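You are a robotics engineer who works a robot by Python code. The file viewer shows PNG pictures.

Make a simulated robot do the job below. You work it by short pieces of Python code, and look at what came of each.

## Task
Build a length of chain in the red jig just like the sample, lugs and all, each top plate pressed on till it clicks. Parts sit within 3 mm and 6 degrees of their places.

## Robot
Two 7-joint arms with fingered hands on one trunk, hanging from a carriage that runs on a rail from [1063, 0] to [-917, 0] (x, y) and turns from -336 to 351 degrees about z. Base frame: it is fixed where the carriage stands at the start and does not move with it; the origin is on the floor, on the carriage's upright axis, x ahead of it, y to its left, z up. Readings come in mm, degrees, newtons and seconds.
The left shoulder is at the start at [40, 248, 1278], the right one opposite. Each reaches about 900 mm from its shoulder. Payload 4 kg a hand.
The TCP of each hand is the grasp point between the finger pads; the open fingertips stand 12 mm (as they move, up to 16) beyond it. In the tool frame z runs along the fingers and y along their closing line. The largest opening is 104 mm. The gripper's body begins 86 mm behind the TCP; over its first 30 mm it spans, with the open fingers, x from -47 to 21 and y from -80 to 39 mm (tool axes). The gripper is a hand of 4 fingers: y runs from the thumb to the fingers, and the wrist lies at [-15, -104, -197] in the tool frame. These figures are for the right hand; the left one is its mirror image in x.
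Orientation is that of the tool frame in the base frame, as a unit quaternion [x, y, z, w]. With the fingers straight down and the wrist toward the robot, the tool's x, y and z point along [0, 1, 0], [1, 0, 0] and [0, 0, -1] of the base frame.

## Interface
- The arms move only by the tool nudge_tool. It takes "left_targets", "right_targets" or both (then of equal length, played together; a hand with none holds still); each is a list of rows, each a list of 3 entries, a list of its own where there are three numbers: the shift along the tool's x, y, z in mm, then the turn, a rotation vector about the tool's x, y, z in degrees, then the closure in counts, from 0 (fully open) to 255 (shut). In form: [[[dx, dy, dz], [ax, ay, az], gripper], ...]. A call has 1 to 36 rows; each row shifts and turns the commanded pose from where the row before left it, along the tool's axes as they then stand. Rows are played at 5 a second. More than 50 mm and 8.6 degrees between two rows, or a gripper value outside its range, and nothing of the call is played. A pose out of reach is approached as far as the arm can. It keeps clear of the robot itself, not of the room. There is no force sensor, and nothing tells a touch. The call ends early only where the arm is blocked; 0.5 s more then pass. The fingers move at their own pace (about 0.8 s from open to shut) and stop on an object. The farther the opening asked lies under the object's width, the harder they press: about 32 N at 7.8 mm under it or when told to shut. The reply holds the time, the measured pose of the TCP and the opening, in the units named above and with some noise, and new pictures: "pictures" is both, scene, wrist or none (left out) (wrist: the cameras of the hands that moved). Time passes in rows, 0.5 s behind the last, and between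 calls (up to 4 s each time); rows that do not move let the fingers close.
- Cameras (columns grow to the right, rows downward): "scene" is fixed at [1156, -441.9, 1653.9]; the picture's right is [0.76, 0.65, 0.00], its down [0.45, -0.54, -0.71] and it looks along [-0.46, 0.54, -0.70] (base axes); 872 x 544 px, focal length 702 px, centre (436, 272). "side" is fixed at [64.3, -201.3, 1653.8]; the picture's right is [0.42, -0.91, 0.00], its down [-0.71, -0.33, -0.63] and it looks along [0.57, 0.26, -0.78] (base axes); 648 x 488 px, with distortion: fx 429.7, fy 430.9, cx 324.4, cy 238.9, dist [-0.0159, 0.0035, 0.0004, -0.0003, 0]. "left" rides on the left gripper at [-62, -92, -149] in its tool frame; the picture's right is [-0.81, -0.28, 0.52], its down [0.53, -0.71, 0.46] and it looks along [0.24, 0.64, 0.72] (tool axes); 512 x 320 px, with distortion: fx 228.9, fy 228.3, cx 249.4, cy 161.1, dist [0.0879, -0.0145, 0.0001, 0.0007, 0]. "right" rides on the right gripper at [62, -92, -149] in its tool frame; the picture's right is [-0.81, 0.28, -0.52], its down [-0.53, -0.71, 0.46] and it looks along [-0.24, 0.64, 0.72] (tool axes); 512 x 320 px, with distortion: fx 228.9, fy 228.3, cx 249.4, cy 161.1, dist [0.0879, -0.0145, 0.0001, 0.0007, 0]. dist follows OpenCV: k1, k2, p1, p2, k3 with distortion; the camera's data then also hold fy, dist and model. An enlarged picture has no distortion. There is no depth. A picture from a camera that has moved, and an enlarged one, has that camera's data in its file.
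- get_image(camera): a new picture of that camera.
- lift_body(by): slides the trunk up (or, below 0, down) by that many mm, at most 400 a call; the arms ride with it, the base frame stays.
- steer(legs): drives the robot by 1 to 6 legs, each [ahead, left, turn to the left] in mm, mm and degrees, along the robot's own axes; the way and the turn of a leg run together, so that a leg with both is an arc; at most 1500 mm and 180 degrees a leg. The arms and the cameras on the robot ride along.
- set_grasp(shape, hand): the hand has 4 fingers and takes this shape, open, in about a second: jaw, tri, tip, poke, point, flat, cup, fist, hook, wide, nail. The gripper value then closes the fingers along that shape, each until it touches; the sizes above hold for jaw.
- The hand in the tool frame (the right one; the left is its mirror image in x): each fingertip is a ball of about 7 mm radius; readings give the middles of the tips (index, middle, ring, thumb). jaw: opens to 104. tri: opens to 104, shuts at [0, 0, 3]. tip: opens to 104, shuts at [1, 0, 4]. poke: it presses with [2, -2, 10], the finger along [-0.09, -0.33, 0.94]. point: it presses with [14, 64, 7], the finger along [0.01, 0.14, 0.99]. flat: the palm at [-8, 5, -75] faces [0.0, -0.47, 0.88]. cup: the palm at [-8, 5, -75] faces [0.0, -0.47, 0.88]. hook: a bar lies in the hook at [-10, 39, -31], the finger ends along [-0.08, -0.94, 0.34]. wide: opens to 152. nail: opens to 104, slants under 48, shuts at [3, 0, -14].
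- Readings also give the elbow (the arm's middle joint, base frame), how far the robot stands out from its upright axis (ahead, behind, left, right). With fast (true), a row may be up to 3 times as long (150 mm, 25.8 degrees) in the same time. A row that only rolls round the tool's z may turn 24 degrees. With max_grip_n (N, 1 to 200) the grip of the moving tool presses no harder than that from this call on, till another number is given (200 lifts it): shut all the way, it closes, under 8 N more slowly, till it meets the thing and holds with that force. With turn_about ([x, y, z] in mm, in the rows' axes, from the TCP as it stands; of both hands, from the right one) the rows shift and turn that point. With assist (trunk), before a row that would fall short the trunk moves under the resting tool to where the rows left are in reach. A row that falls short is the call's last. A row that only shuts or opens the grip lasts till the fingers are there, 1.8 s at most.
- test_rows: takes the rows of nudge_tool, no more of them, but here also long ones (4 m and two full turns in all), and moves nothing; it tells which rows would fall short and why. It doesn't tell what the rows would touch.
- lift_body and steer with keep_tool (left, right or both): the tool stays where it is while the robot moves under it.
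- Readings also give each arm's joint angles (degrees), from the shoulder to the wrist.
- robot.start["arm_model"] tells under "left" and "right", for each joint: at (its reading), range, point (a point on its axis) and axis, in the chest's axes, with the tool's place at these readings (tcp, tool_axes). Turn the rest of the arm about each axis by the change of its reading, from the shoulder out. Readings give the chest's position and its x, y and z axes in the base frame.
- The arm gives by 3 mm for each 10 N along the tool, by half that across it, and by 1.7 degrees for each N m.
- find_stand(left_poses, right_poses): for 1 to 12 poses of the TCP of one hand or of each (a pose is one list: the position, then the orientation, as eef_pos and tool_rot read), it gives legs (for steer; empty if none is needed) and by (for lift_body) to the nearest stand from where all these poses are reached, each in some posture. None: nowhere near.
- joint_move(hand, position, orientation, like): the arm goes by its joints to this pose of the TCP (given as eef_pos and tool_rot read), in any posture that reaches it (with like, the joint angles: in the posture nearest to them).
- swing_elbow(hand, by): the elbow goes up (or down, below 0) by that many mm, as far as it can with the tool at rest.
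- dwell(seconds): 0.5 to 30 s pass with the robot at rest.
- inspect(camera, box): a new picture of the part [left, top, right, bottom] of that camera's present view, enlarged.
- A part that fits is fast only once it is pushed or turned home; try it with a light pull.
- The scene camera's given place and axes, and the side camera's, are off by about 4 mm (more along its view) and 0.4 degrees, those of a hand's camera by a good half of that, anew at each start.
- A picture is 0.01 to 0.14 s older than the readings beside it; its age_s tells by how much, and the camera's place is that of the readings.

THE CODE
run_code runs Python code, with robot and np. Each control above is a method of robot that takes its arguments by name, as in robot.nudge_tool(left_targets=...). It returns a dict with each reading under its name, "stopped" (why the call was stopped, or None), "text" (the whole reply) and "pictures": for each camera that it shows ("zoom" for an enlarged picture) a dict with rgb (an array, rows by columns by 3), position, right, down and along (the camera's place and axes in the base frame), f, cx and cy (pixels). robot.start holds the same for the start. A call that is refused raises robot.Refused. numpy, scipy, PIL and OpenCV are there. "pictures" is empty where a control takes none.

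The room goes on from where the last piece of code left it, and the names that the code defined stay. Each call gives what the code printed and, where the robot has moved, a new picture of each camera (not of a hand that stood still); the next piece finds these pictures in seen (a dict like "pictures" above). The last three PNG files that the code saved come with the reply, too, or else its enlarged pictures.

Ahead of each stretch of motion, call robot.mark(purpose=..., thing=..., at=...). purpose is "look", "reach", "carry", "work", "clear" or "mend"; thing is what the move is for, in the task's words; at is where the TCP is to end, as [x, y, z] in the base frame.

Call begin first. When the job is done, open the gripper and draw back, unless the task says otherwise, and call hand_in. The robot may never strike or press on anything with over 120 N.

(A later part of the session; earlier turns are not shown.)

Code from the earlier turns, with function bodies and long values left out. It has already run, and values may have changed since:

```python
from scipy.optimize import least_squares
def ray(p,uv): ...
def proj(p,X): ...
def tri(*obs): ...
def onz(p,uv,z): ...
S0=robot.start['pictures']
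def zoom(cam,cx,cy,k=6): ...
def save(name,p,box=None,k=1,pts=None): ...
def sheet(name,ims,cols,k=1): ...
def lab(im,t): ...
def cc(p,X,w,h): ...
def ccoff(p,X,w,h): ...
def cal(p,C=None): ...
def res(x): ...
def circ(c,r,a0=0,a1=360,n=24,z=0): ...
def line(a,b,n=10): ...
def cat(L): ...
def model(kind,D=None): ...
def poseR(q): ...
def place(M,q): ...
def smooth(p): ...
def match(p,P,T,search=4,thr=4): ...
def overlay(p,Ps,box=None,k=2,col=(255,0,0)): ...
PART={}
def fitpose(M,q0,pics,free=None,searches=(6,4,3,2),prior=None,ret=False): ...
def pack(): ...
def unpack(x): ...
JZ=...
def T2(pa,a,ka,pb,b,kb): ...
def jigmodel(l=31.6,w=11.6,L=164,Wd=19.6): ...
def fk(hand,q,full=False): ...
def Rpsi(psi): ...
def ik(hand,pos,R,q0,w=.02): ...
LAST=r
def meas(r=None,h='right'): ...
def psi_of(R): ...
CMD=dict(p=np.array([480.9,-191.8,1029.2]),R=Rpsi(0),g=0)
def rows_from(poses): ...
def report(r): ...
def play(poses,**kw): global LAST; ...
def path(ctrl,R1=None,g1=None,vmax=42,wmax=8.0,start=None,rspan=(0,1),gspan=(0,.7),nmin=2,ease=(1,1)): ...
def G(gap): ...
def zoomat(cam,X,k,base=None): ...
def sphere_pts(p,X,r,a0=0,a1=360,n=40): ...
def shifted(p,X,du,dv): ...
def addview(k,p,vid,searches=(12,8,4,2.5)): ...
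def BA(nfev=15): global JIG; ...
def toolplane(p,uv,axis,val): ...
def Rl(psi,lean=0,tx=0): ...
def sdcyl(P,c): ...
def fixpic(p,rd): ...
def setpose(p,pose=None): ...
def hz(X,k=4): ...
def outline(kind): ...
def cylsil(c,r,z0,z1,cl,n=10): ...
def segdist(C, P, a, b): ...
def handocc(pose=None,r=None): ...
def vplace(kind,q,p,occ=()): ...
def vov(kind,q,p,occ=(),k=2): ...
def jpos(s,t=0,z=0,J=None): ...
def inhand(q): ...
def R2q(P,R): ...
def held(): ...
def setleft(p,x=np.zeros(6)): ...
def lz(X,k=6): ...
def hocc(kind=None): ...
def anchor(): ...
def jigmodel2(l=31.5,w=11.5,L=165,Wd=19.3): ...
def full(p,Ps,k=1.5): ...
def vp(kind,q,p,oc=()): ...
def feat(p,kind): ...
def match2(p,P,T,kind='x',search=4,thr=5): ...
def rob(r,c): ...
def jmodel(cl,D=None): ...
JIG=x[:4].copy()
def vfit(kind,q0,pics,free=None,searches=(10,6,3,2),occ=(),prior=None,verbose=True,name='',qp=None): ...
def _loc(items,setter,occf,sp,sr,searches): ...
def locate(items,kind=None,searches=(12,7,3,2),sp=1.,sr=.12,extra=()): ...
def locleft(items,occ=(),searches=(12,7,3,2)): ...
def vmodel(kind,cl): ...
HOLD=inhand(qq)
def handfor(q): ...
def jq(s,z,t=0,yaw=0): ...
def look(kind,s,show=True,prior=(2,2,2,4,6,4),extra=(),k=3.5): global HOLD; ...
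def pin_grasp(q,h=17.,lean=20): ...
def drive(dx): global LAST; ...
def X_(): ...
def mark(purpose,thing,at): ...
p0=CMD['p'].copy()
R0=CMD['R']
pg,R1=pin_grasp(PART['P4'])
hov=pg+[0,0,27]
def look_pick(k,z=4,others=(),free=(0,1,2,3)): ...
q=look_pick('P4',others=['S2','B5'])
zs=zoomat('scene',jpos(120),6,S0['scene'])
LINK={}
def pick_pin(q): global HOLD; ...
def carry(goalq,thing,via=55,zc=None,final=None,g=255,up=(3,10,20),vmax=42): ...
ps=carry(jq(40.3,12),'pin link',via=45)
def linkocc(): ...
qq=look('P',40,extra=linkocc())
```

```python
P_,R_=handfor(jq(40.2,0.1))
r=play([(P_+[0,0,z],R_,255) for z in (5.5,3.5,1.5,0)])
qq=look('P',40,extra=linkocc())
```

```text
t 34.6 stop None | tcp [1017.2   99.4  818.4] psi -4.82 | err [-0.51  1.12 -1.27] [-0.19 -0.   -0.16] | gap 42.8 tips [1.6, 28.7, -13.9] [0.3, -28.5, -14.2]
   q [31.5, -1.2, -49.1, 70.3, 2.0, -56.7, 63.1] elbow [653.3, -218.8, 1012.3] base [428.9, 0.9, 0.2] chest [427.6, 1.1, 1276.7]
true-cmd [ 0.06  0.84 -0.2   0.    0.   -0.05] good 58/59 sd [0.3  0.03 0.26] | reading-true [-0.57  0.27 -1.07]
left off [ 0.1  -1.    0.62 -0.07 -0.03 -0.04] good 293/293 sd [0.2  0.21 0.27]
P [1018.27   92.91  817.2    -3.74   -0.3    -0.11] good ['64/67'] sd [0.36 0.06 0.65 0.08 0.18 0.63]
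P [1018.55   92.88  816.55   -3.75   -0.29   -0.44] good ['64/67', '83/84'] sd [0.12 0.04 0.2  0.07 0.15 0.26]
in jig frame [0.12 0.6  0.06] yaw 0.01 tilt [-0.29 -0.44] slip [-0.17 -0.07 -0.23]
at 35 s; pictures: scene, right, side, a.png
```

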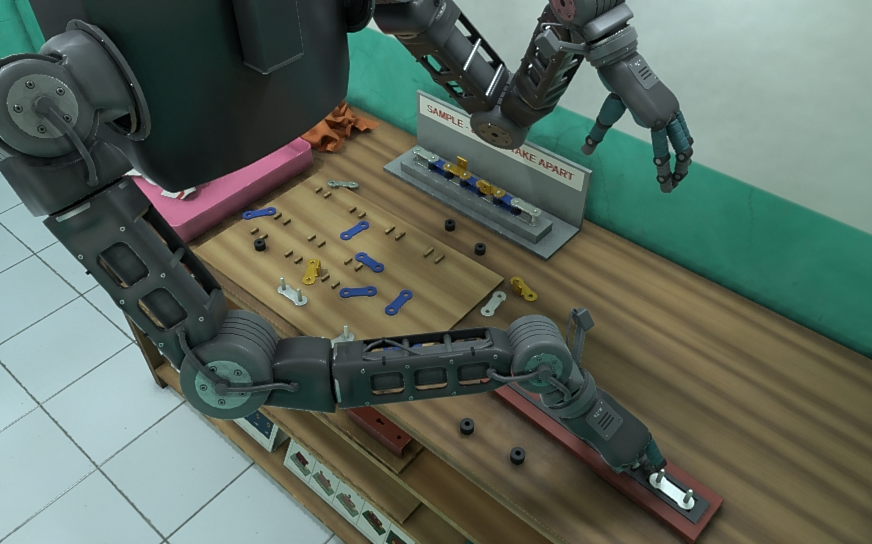

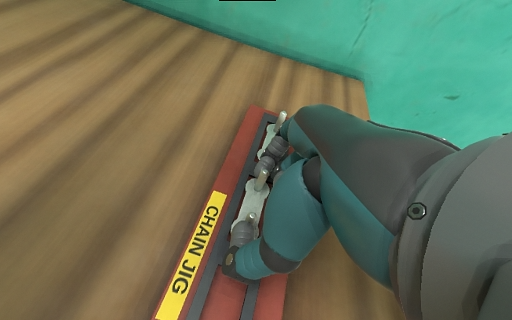

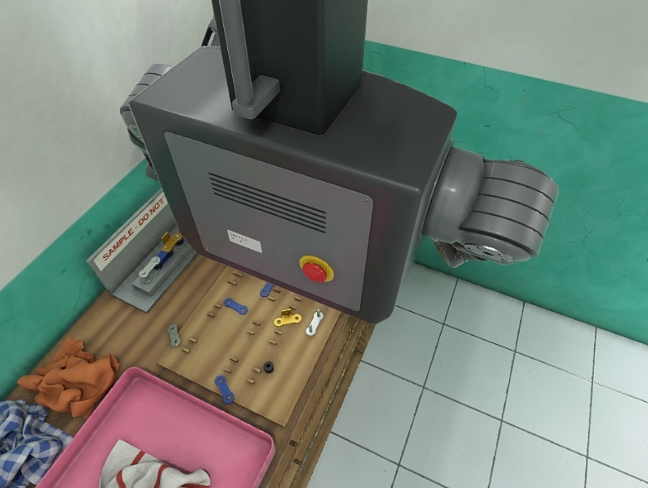

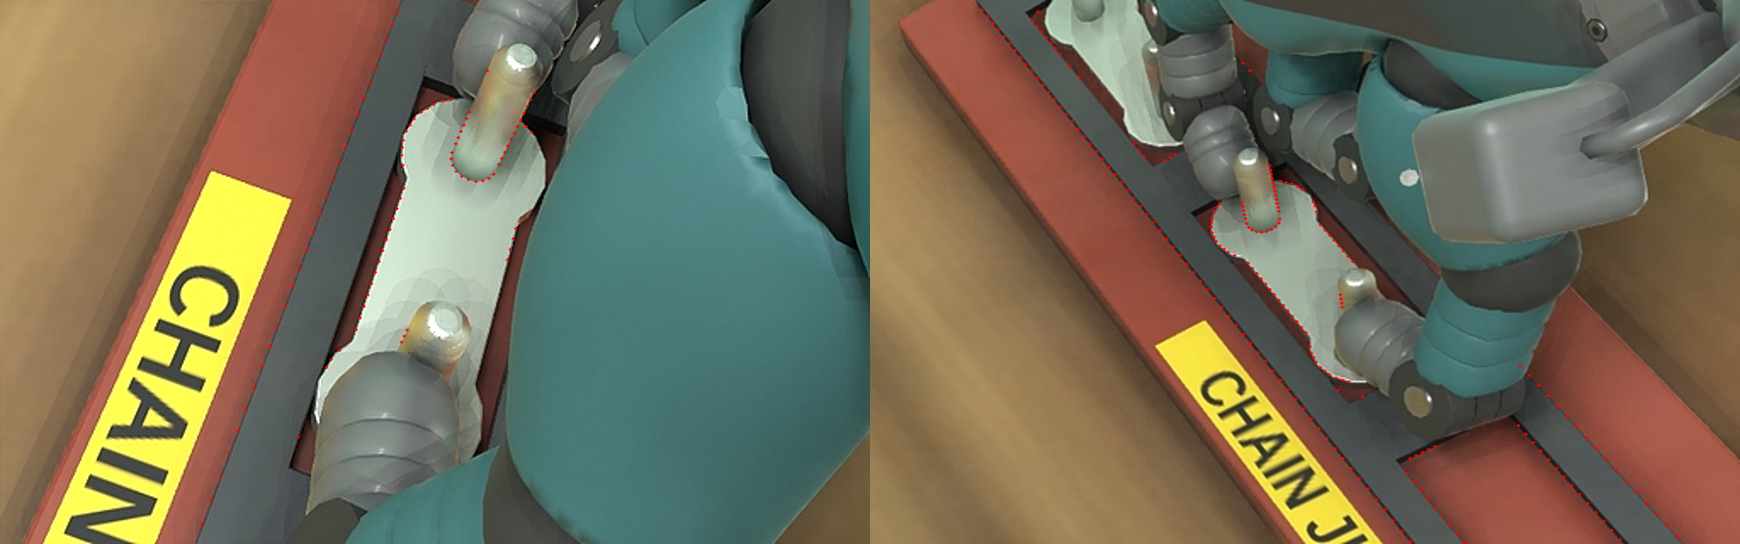

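```python
def release_and_reach(thing,nextthing,pg,R1,gopen,gnext,hover=27,up=(4,14,28),zc=None,g_lift=None):
    p0=CMD['p'].copy();R0=CMD['R'];mark('clear',thing,p0+[0,0,up[-1]])
    a=[(p0,R0,gopen)]+[(p0+[0,0,z],R0,gopen) for z in up]
    hov=pg+[0,0,hover];zc=zc or max(p0[2]+up[-1]+28,hov[2]+25)
    b=path([np.r_[p0[:2],zc],np.r_[p0[:2]*.75+hov[:2]*.25,zc],np.r_[hov[:2],zc],hov],R1,gnext,start=a[-1],rspan=(.1,.9),gspan=(.2,.8),ease=(0,1))
    t=robot.test_rows(right_targets=rows_from(a+b))['text']
    if 'every row' not in t: print(t);return None
    play(a[:1]);mark('reach',nextthing,pg)
    return play(a[1:]+b)
def check_link(i):
    s=-120+80*i;zs=zoomat('scene',jpos(s),6,S0['scene'])
    q=vfit('P',jq(s,.3)[:4],[zs],free=[0,1,3],occ=handocc(),verbose=False);LINK[i]=np.r_[q,0,0]
    q6=vfit('P',LINK[i],[zs],occ=handocc(),prior=[3,3,3,5,5,5],searches=(4,2),verbose=False)
    print('link',i,((q[:3]-jpos(s))@poseR(JIG))[:2],'yaw %.2f'%(q[3]-JIG[3]),'| free',(q6[:3]-jpos(s))@poseR(JIG),q6[4:])
    return vov('P',LINK[i],zs,k=2)
pg,R1=pin_grasp(PART['P3'])
r=release_and_reach('pin link','pin link',pg,R1,G(52.5),G(56))
q=look_pick('P3',others=['B4','B6'])
sheet('b',[check_link(i) for i in(2,3)],2)
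```

```text
t 35.9 stop None | tcp [1017.2   99.4  818.4] psi -4.63 | err [-0.57  0.27 -1.07] [-0.18  0.13  0.08] | gap 52.9 tips [-0.5, 33.0, -10.4] [0.1, -34.6, -12.0]
   q [31.5, -1.3, -49.1, 70.3, 2.1, -56.7, 63.1] elbow [653.3, -218.8, 1012.3] base [428.9, 0.9, 0.2] chest [427.6, 1.1, 1276.7]
t 39.8 stop None | tcp [586.6 -19.2 842. ] psi 75.57 | err [ 0.44 -1.19 -0.03] [-0.23 -0.12 -0.24] | gap 55.5 tips [-0.1, 34.6, -8.0] [-0.6, -36.0, -8.9]
   q [12.4, 48.9, -68.5, 133.5, 48.7, -53.8, -1.4] elbow [529.1, -474.1, 1049.1] base [428.9, 0.9, 0.2] chest [427.7, 1.1, 1276.2]
true-cmd [ 1.01 -0.04  0.07  0.01 -0.01 -0.16] good 158/218 sd [0.04 0.08 0.11] | reading-true [-0.79 -0.56 -0.08]
P3 [589.71 -19.24 811.59  76.08] good ['78/80'] sd [0.03 0.05 0.08]
link 2 [0.   0.52] yaw -0.04 | free [0.01 0.54 0.32] [0.82 0.12]
link 3 [ 0.64 -0.48] yaw -0.61 | free [ 0.66 -0.54  0.43] [0.55 0.03]
at 40 s; pictures: scene, right, side, a.png, b.png
```

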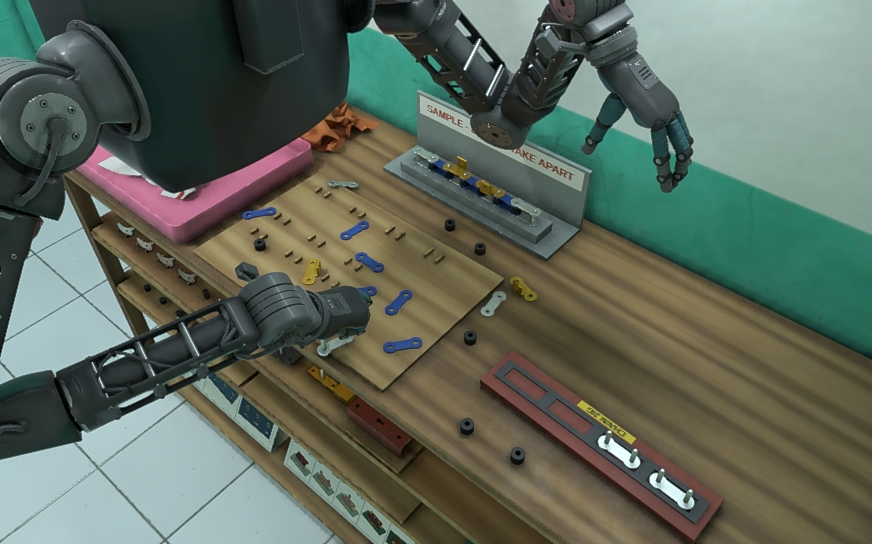

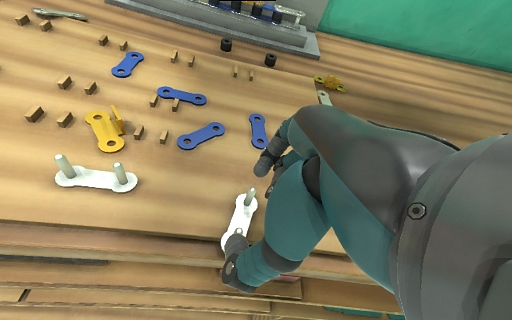

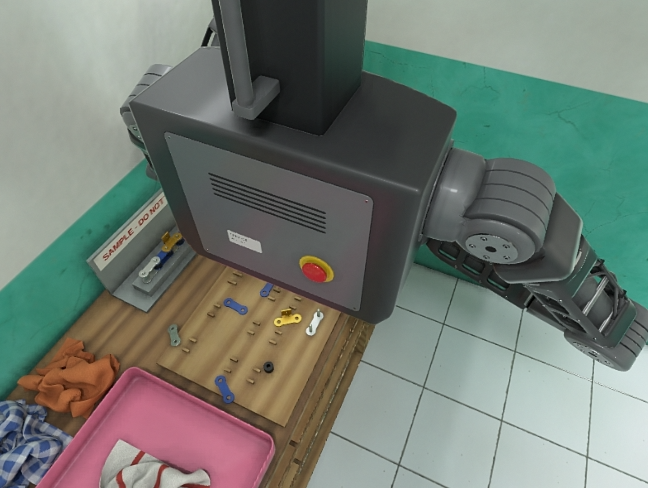

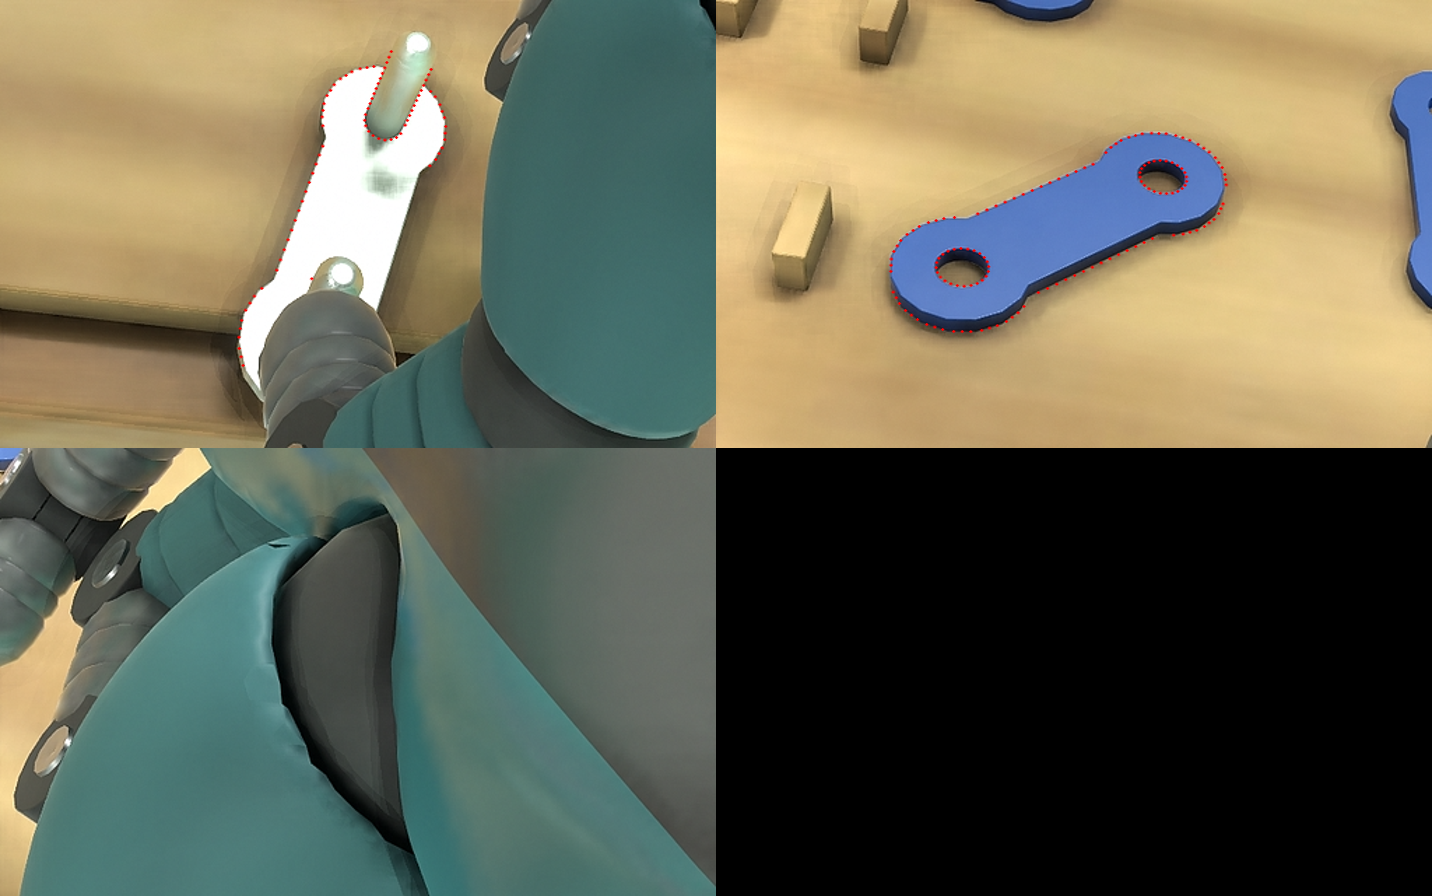

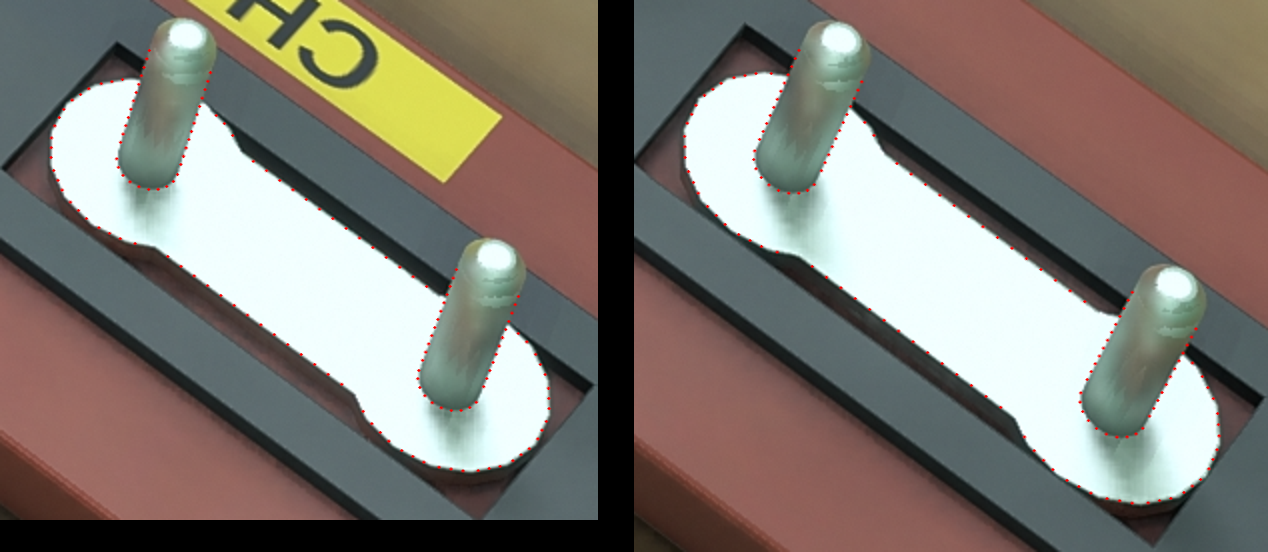

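```python
def feat(p,kind):
    key='_g'+kind
    if key not in p:
        im=smooth(p)
        if kind=='J': f=(im[...,0]-im[...,1])[...,None]*2
        elif kind=='B': f=(im[...,2]-im[...,0])[...,None]*1.5
        else: f=np.sqrt(im+10)*16
        p[key]=f
    return p[key]
it=[(k[0],PART[k],hz(PART[k][:3],4.5)) for k in ['P3','B4','Y1','P2','B3']]
locate(it)
q=vfit('P',PART['P3'],[it[0][2]],free=[0,1,3],occ=handocc(),searches=(4,2))
qq=pick_pin(q)
r=play(carry(jq(-40,7.5),'pin link',via=45))
CMD['p']=(CMD['p']+meas()[0])/2
qq=look('P',-40,extra=linkocc())
```

```text
true-cmd [-0.14 -0.26  0.44 -0.15 -0.02 -0.15] good 474/484 sd [0.03 0.05 0.08] | reading-true [-0.64 -0.3  -0.53]
P [589.64 -19.37 811.59  75.95] good ['79/81'] sd [0.02 0.05 0.07]
t 41.9 stop None | tcp [584.5 -17.2 815. ] psi 76.10 | err [-1.68  0.9  -0.03] [0.15 0.29 0.14] | gap 42.6 tips [1.6, 29.2, -13.6] [0.9, -29.2, -14.3]
   q [11.6, 47.8, -69.9, 128.9, 49.3, -50.6, -4.9] elbow [526.6, -468.1, 1043.2] base [428.9, 0.9, 0.2] chest [427.6, 1.1, 1276.2]
P [590.76 -19.31 811.53  76.05  -0.11   0.49] good ['76/78'] sd [0.05 0.16 0.27 0.07 0.15 0.34]
hold [-5.65 -0.07  1.67]
t 46.0 stop None | tcp [936.9 105.2 826.1] psi -3.44 | err [-2.02  2.95 -1.4 ] [-0.38  0.13  0.41] | gap 41.5 tips [0.9, 28.1, -13.4] [1.7, -28.3, -15.2]
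   q [20.1, 2.1, -50.0, 88.1, -5.0, -63.6, 64.3] elbow [597.9, -237.2, 978.4] base [428.9, 0.9, 0.2] chest [428.6, 0.1, 1276.6]
true-cmd [ 0.33  0.8   0.27  0.   -0.    0.1 ] good 39/60 sd [0.12 0.03 0.25] | reading-true [-1.34  0.68 -0.97]
left off [ 0.09 -0.95  0.64 -0.08 -0.02 -0.04] good 191/192 sd [0.21 0.21 0.28]
P [937.9   99.38 824.16  -4.17   1.19  -0.18] good ['66/68'] sd [0.35 0.05 0.63 0.1  0.18 0.62]
P [938.81  99.3  822.54  -4.13   1.28  -0.71] good ['56/63', '81/88'] sd [0.09 0.04 0.17 0.08 0.2  0.27]
in jig frame [0.13 1.78 6.05] yaw -0.37 tilt [ 1.28 -0.71] slip [-0.77  0.94  0.81]
at 46 s; pictures: scene, right, side, a.png
```

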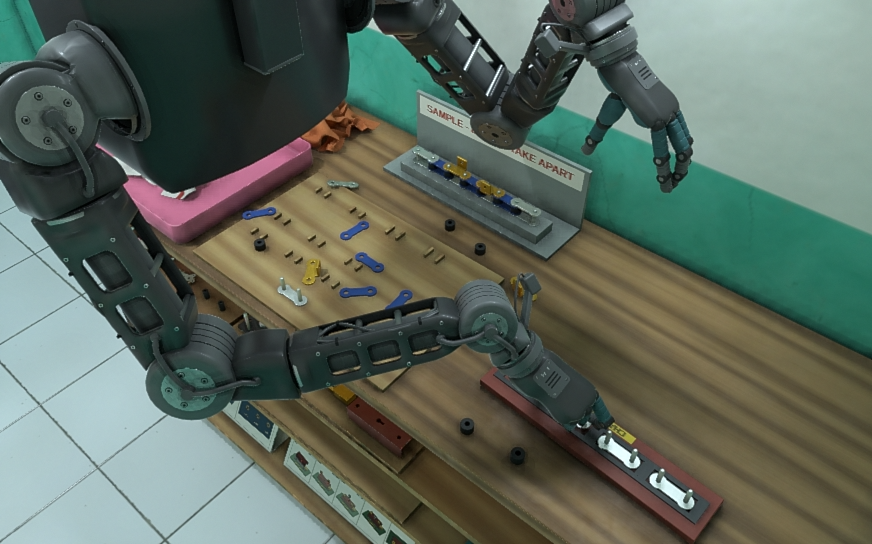

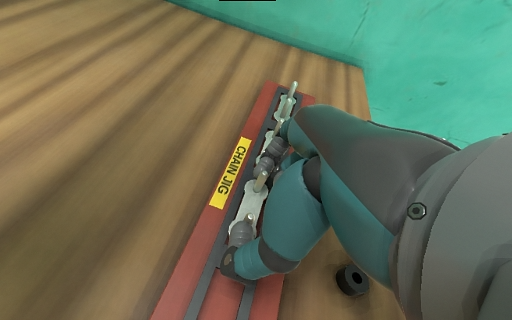

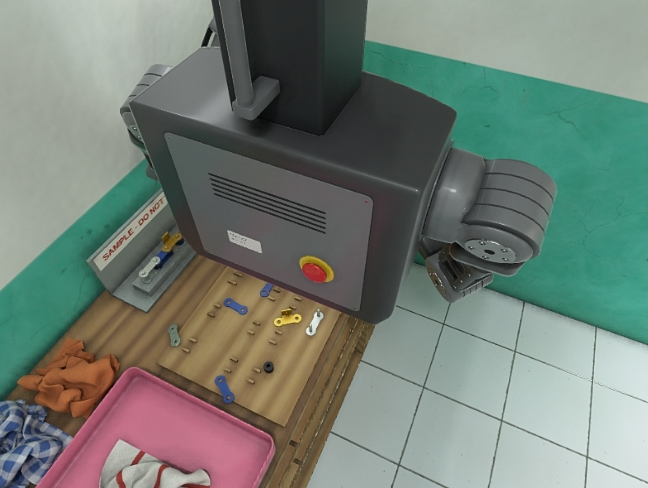

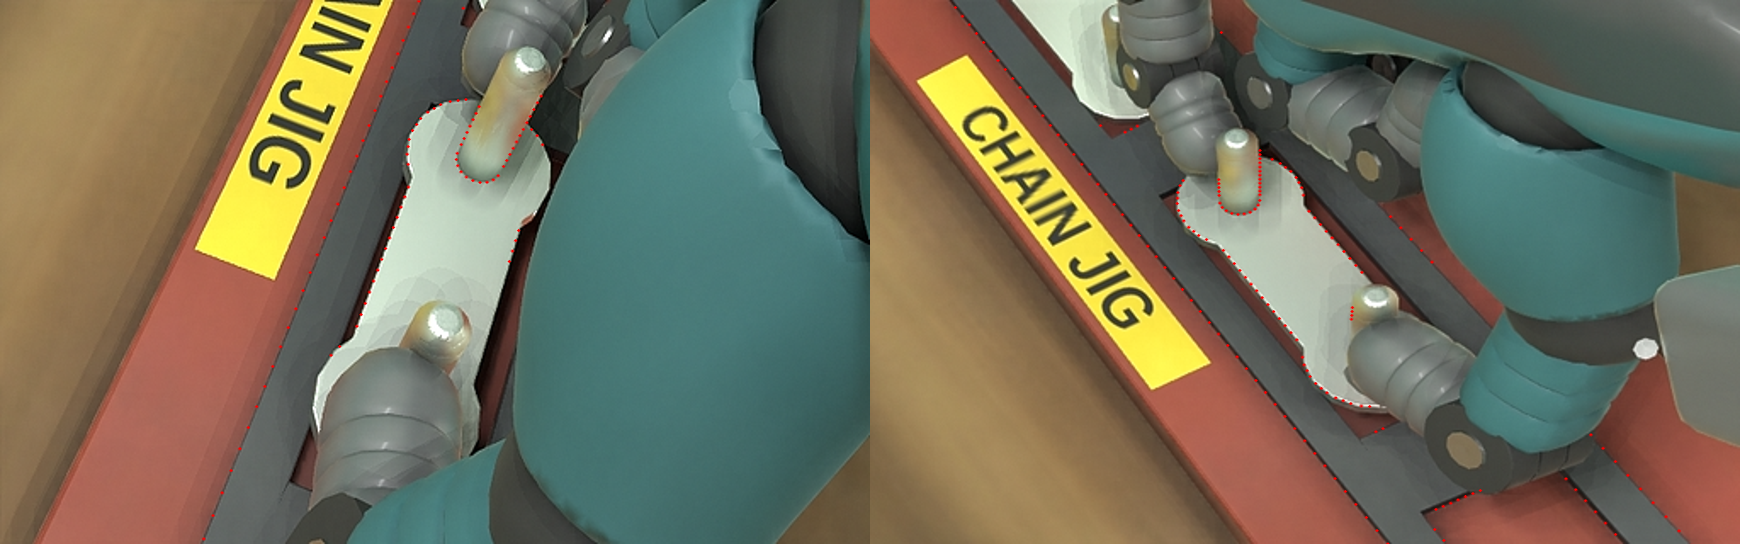

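```python
pa=cal(JZ[1]);cs=np.array([(onz(pa,uv,JIG[2]-2.7)-JIG[:3])@poseR(JIG) for uv in [(301,33),(272,62),(624,261),(596,294)]]);print(cs)
LBL=np.array([cs[:2,0].mean(),cs[2:,0].mean(),cs[[1,3],1].mean(),cs[[0,2],1].mean(),-2.7])
def lblmodel(a):
    x0,x1,y0,y1,z=a
    return cat([line((x0+1.5,y0,z),(x1-1.5,y0,z),30),line((x0+1.5,y1,z),(x1-1.5,y1,z),30),line((x0,y0+1.5,z),(x0,y1-1.5,z),12),line((x1,y0+1.5,z),(x1,y1-1.5,z),12)])
for s in(4,2):
    pics=[JZ[1],JZ[3],JZ[4],JZ[5]];ms=[match2(p,*place(lblmodel(LBL),JIG),'J',s) for p in pics]
    so=least_squares(lambda a:np.concatenate([rob(((proj(cal(p),place(lblmodel(a),JIG)[0])-m[0])*m[1]).sum(1)[m[2]],.6) for p,m in zip(pics,ms)]),LBL);LBL=so.x
print(LBL,np.median(abs(so.fun)))
_jm=jmodel
def jmodel(cl,D=None): return cat([_jm(cl,D),lblmodel(LBL)])
def look(kind,s,show=True,prior=(2,2,2,4,6,4),extra=(),k=3.5,useleft=True):
    global HOLD,PL
    J1=[hz(jpos(s+20,15),3.5),hz(jpos(s-40,10),3.5)]
    locate([('J',JIG,p) for p in J1],kind,extra=extra,sp=1.5)
    L1=[lz((jpos(s)+held()[:3])/2,5),lz(jpos(s+(-70 if s>0 else 70)),5)]
    locleft([('J',JIG,p) for p in L1],hocc(kind)+list(extra))
    p=hz(held()[:3],k);q0=held()
    qq=vfit(kind,q0,[p],occ=handocc(),prior=prior)
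    if useleft: qq=vfit(kind,qq,[p,L1[0]],occ=handocc(),prior=prior,searches=(5,3,2),qp=q0)
    old=HOLD[0];HOLD=inhand(qq);PL=[p,L1[0]]+J1
    print('in jig frame',(qq[:3]-jpos(s))@poseR(JIG),'yaw',round((qq[3]-JIG[3]+90)%180-90,2),'tilt',qq[4:],'slip',HOLD[0]-old)
    if show: sheet('a',[full(pp,[vp('J',JIG,pp,hocc(kind)+list(extra)),vp(kind,qq,pp,handocc())],1.7) for pp in PL],2)
    return qq
qq=look('P',-40,extra=linkocc())
```

```text
[[-44.97  35.42  -2.7 ]
 [-45.05  23.85  -2.7 ]
 [ 44.87  35.52  -2.7 ]
 [ 45.02  23.73  -2.7 ]]
[-45.03  45.12  23.44  35.58  -2.53] 0.08991670293918502
true-cmd [-0.31  0.13  0.19  0.   -0.01  0.2 ] good 141/147 sd [0.11 0.02 0.19] | reading-true [-1.03  0.54 -1.16]
left off [ 0.1  -1.03  0.49 -0.07 -0.03 -0.04] good 335/336 sd [0.2  0.2  0.25]
P [937.9   99.48 823.83  -3.97   1.23  -0.47] good ['65/67'] sd [0.38 0.05 0.69 0.1  0.18 0.64]
P [938.56  99.41 822.84  -3.97   1.15  -0.57] good ['64/66', '86/87'] sd [0.08 0.03 0.16 0.07 0.18 0.23]
in jig frame [-0.13  1.87  6.35] yaw -0.21 tilt [ 1.15 -0.57] slip [ 0.01  0.04 -0.11]
at 46 s; pictures: a.png
```

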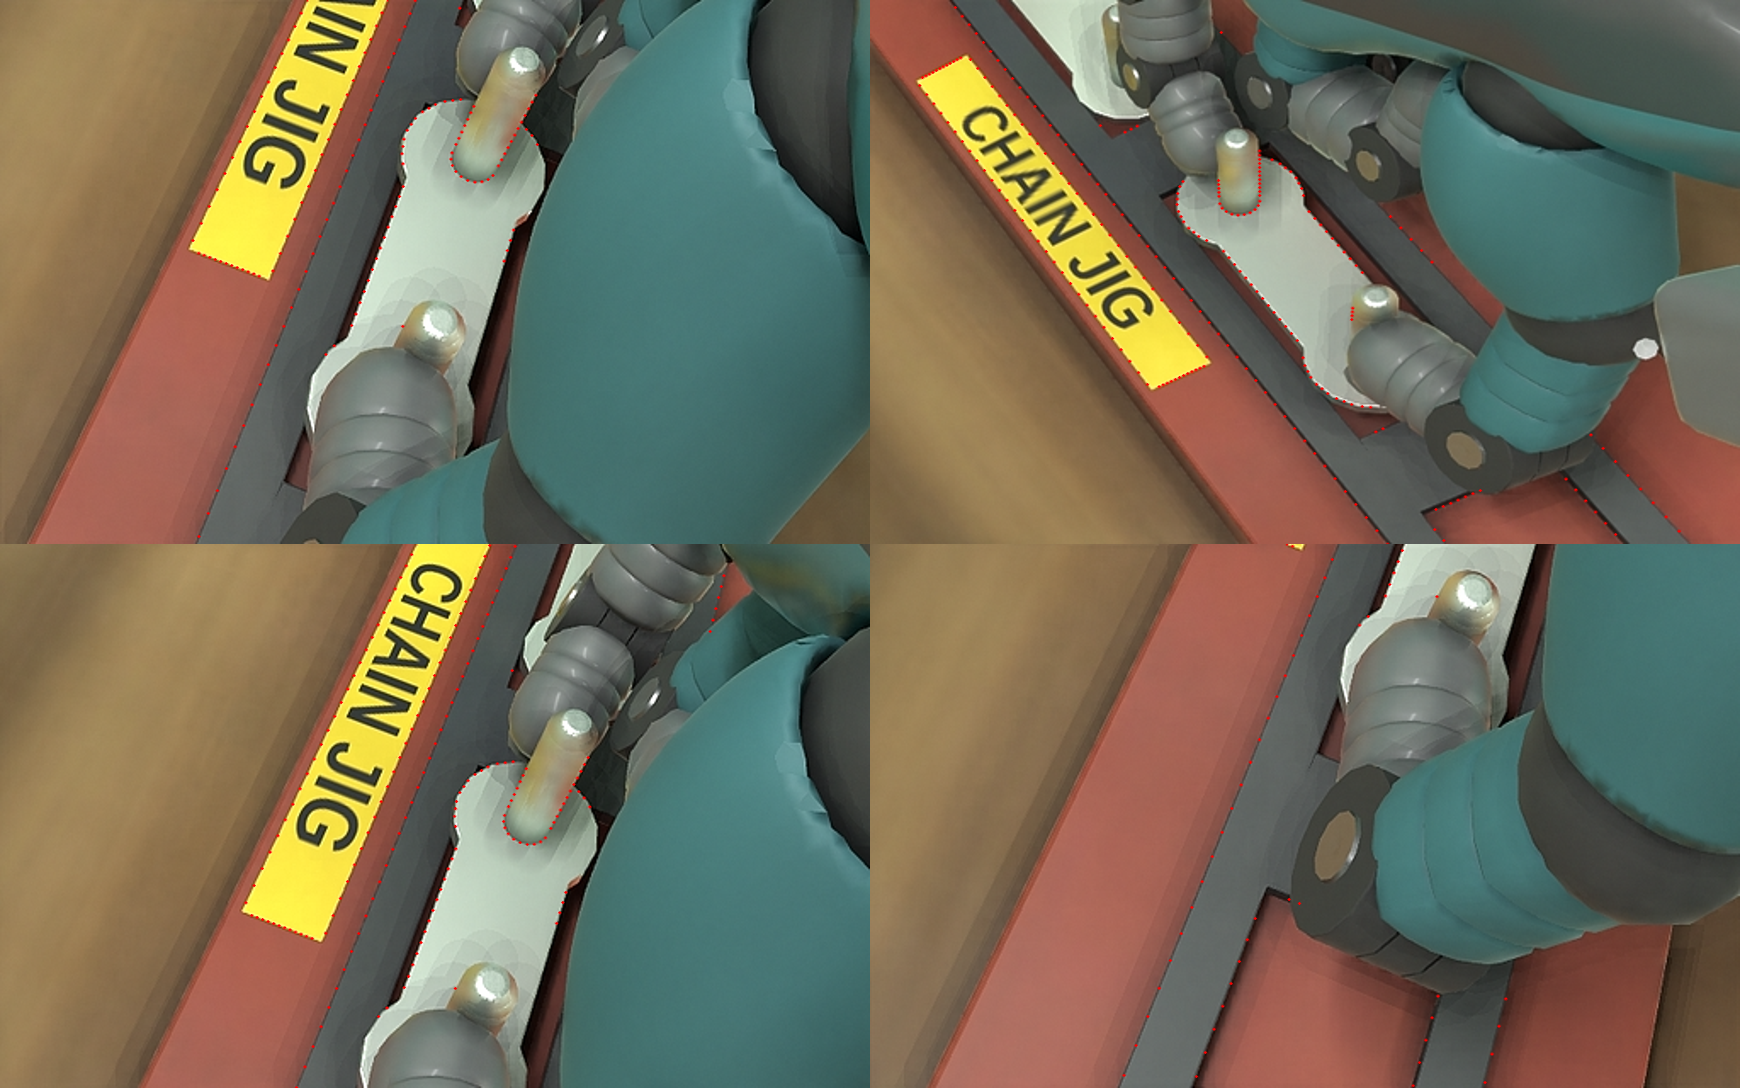

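```python
P_,R_=handfor(jq(-40,4.0))
r=play([(P_+[0,0,z],R_,255) for z in (1,0)])
qq=look('P',-40,extra=linkocc(),show=False)
e=(qq[:3]-jpos(-40))@poseR(JIG)
if np.hypot(e[0],e[1])<1.0:
    P_,R_=handfor(jq(-40+e[0]*.3,0.1,e[1]*.3))
    r=play([(P_+[0,0,z],R_,255) for z in (2.8,1.2,0)])
    qq=look('P',-40,extra=linkocc())
```

```text
t 46.6 stop None | tcp [937.8 103.6 824.8] psi -3.38 | err [-0.17  0.74 -0.01] [ 0.26  0.32 -0.03] | gap 41.5 tips [0.9, 28.1, -13.4] [1.7, -28.3, -15.2]
   q [20.4, 2.0, -49.9, 87.7, -4.5, -64.4, 63.8] elbow [600.0, -233.6, 978.8] base [428.9, 0.9, 0.2] chest [428.7, -0.0, 1276.6]
true-cmd [ 0.3   0.06  0.11  0.    0.   -0.09] good 147/148 sd [0.08 0.02 0.16] | reading-true [-0.47  0.67 -0.13]
left off [ 0.13 -1.06  0.5  -0.07 -0.03 -0.04] good 339/340 sd [0.19 0.2  0.25]
P [938.14  97.69 821.77  -3.82   0.1    0.25] good ['65/67'] sd [0.37 0.06 0.68 0.1  0.18 0.63]
P [938.22  97.68 821.52  -3.8    0.15  -0.06] good ['62/64', '82/85'] sd [0.08 0.04 0.18 0.08 0.16 0.25]
in jig frame [-0.35  0.12  5.02] yaw -0.04 tilt [ 0.15 -0.06] slip [ 0.34 -0.64 -0.84]
t 47.4 stop None | tcp [938.2 102.5 820.3] psi -3.48 | err [-0.31 -0.33  0.31] [ 0.49  0.18 -0.07] | gap 41.5 tips [0.9, 28.1, -13.4] [1.1, -29.1, -14.8]
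   q [20.3, 1.9, -50.0, 87.0, -4.7, -63.6, 63.9] elbow [599.3, -237.0, 978.7] base [428.9, 0.9, 0.2] chest [428.7, -0.0, 1276.6]
true-cmd [ 0.08 -0.01  0.13  0.    0.   -0.04] good 145/146 sd [0.08 0.01 0.16] | reading-true [-0.39 -0.32  0.18]
left off [ 0.22 -1.04  0.43 -0.07 -0.03 -0.04] good 344/344 sd [0.2  0.2  0.25]
P [938.32  97.55 817.21  -3.83  -0.24   0.04] good ['70/72'] sd [0.33 0.05 0.62 0.08 0.16 0.57]
P [938.45  97.54 816.83  -3.81  -0.16  -0.42] good ['70/72', '84/87'] sd [0.08 0.03 0.16 0.06 0.14 0.23]
in jig frame [-0.12  0.    0.33] yaw -0.05 tilt [-0.16 -0.42] slip [ 0.01 -0.09 -0.11]
at 47 s; pictures: scene, right, side, a.png
```

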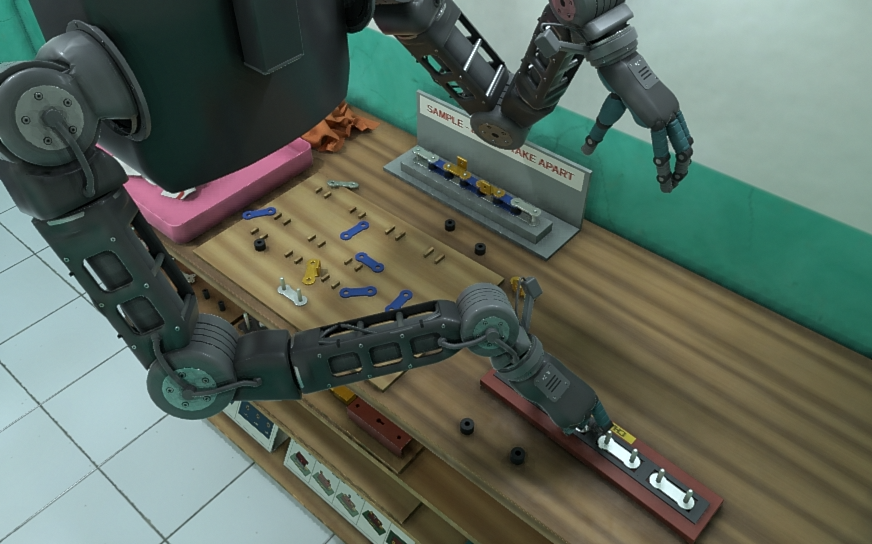

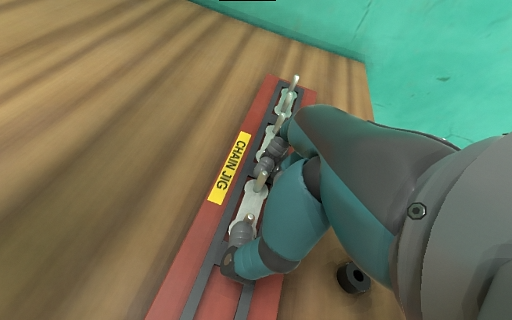

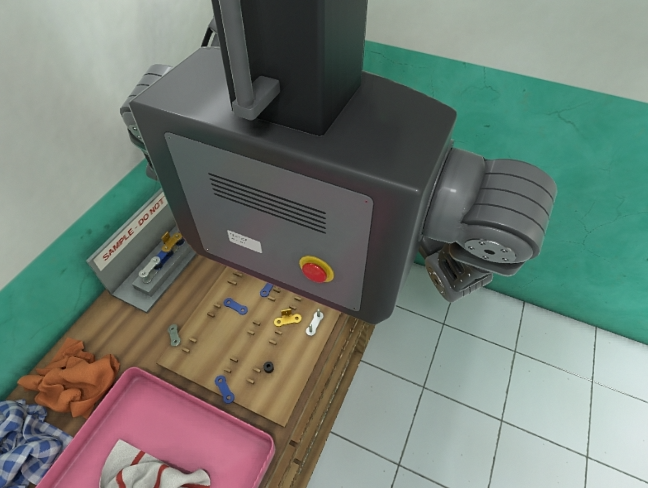

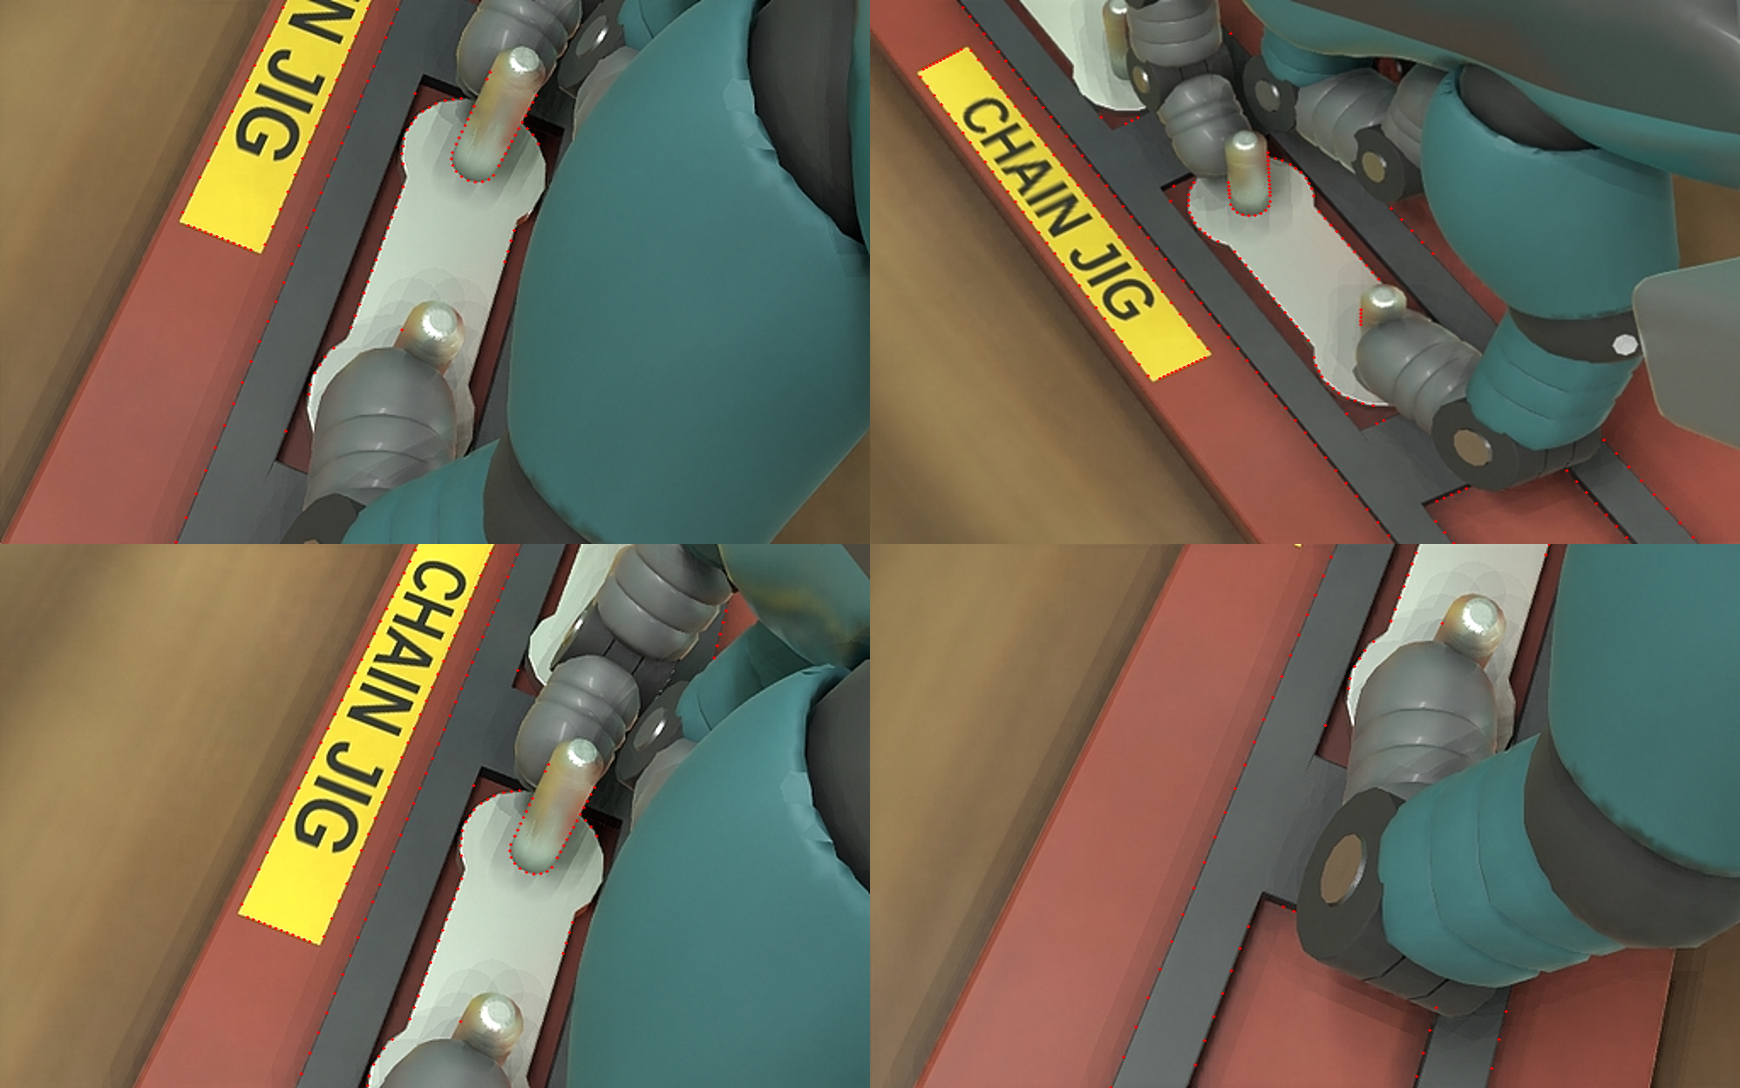

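```python
pg,R1=pin_grasp(PART['P2'])
qn=np.array(LAST['right_joint angles'])
for X in(200,230):
    print(ik('right',pg+[-X,0,-1277],R1,qn)[0].round(0), ik('right',jpos(-120,5,3)+[-X,0,-1277],Rl(-3.7,20),qn)[0].round(0))
def release_up(thing,gopen,up=(4,14,28,40,45)):
    p0=CMD['p'].copy();R0=CMD['R'];mark('clear',thing,p0+[0,0,up[-1]])
    return play([(p0,R0,gopen)]+[(p0+[0,0,z],R0,gopen) for z in up])
r=release_up('pin link',G(52.5),up=(4,14,28,42,50))
mark('reach','pin link',pg)
r=drive(225-X_())
hov=pg+[0,0,27]
ps=path([hov+[50,10,45],hov],R1,G(56),rspan=(0,.85))
t=robot.test_rows(right_targets=rows_from(ps))['text'];print(t)
if 'every row' in t:
    r=play(ps)
    q=look_pick('P2',others=['Y1','R1','B2'])
    sheet('b',[check_link(i) for i in(1,2,3)],3)
```

```text
[-17.  34. -66. 131. -33. -66.  82.] [ 42. -10. -44.  47.   6. -46.  55.]
[-18.  35. -70. 132. -39. -67.  86.] [ 37.  -7. -45.  58.   4. -51.  58.]
t 49.6 stop None | tcp [937.7 102.4 868.5] psi -3.48 | err [-0.89 -0.42 -1.62] [ 0.49  0.18 -0.03] | gap 52.6 tips [0.4, 33.7, -10.5] [0.3, -34.1, -10.6]
   q [21.5, 1.7, -48.5, 93.5, -3.1, -71.0, 61.8] elbow [607.0, -232.5, 982.5] base [428.9, 0.9, 0.2] chest [428.7, -0.0, 1276.6]
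t 51.5 stop None | tcp [732.3 105.1 869.1] psi -3.02 | err [-0.63  1.14 -0.51] [-0.03 -0.05  0.42] | gap 52.6 tips [0.4, 33.7, -10.5] [0.3, -34.1, -10.6]
   q [21.7, 1.6, -48.7, 93.3, -3.4, -71.0, 61.7] elbow [403.8, -231.1, 985.7] base [225.0, -0.0, 0.5] chest [222.9, 0.2, 1276.4]
every row is in reach
right fingertips at the last pose, as now bent (base frame): [[429.0, 4.0, 852.0], [392.0, -17.0, 882.0], [390.0, -35.0, 885.0], [362.0, 4.0, 852.0]]
t 54.2 stop None | tcp [396.8   7.5 840.2] psi 0.46 | err [ 0.65 -0.68 -1.82] [ 0.28 -0.16  0.4 ] | gap 55.5 tips [-0.1, 35.2, -7.8] [0.1, -35.8, -8.0]
   q [-15.1, 36.3, -71.3, 136.1, -36.2, -70.9, 84.8] elbow [201.4, -415.7, 1007.1] base [223.7, 2.1, 0.2] chest [222.8, 0.4, 1276.7]
true-cmd [ 0.39 -0.86 -0.43  0.19  0.    0.25] good 276/350 sd [0.03 0.02 0.08] | reading-true [-0.07  0.52 -0.48]
P2 [395.77   4.85 811.59   0.18] good ['1/1'] sd [0.   0.12 0.04]
link 1 [-0.05 -0.07] yaw -0.16 | free [-0.2   0.25 -0.18] [0.91 0.32]
link 2 [0.   0.52] yaw -0.03 | free [0.02 0.5  0.38] [0.74 0.08]
link 3 [ 0.63 -0.48] yaw -0.60 | free [ 0.66 -0.61  0.55] [0.61 0.04]
at 54 s; pictures: scene, right, left, side, a.png, b.png
```

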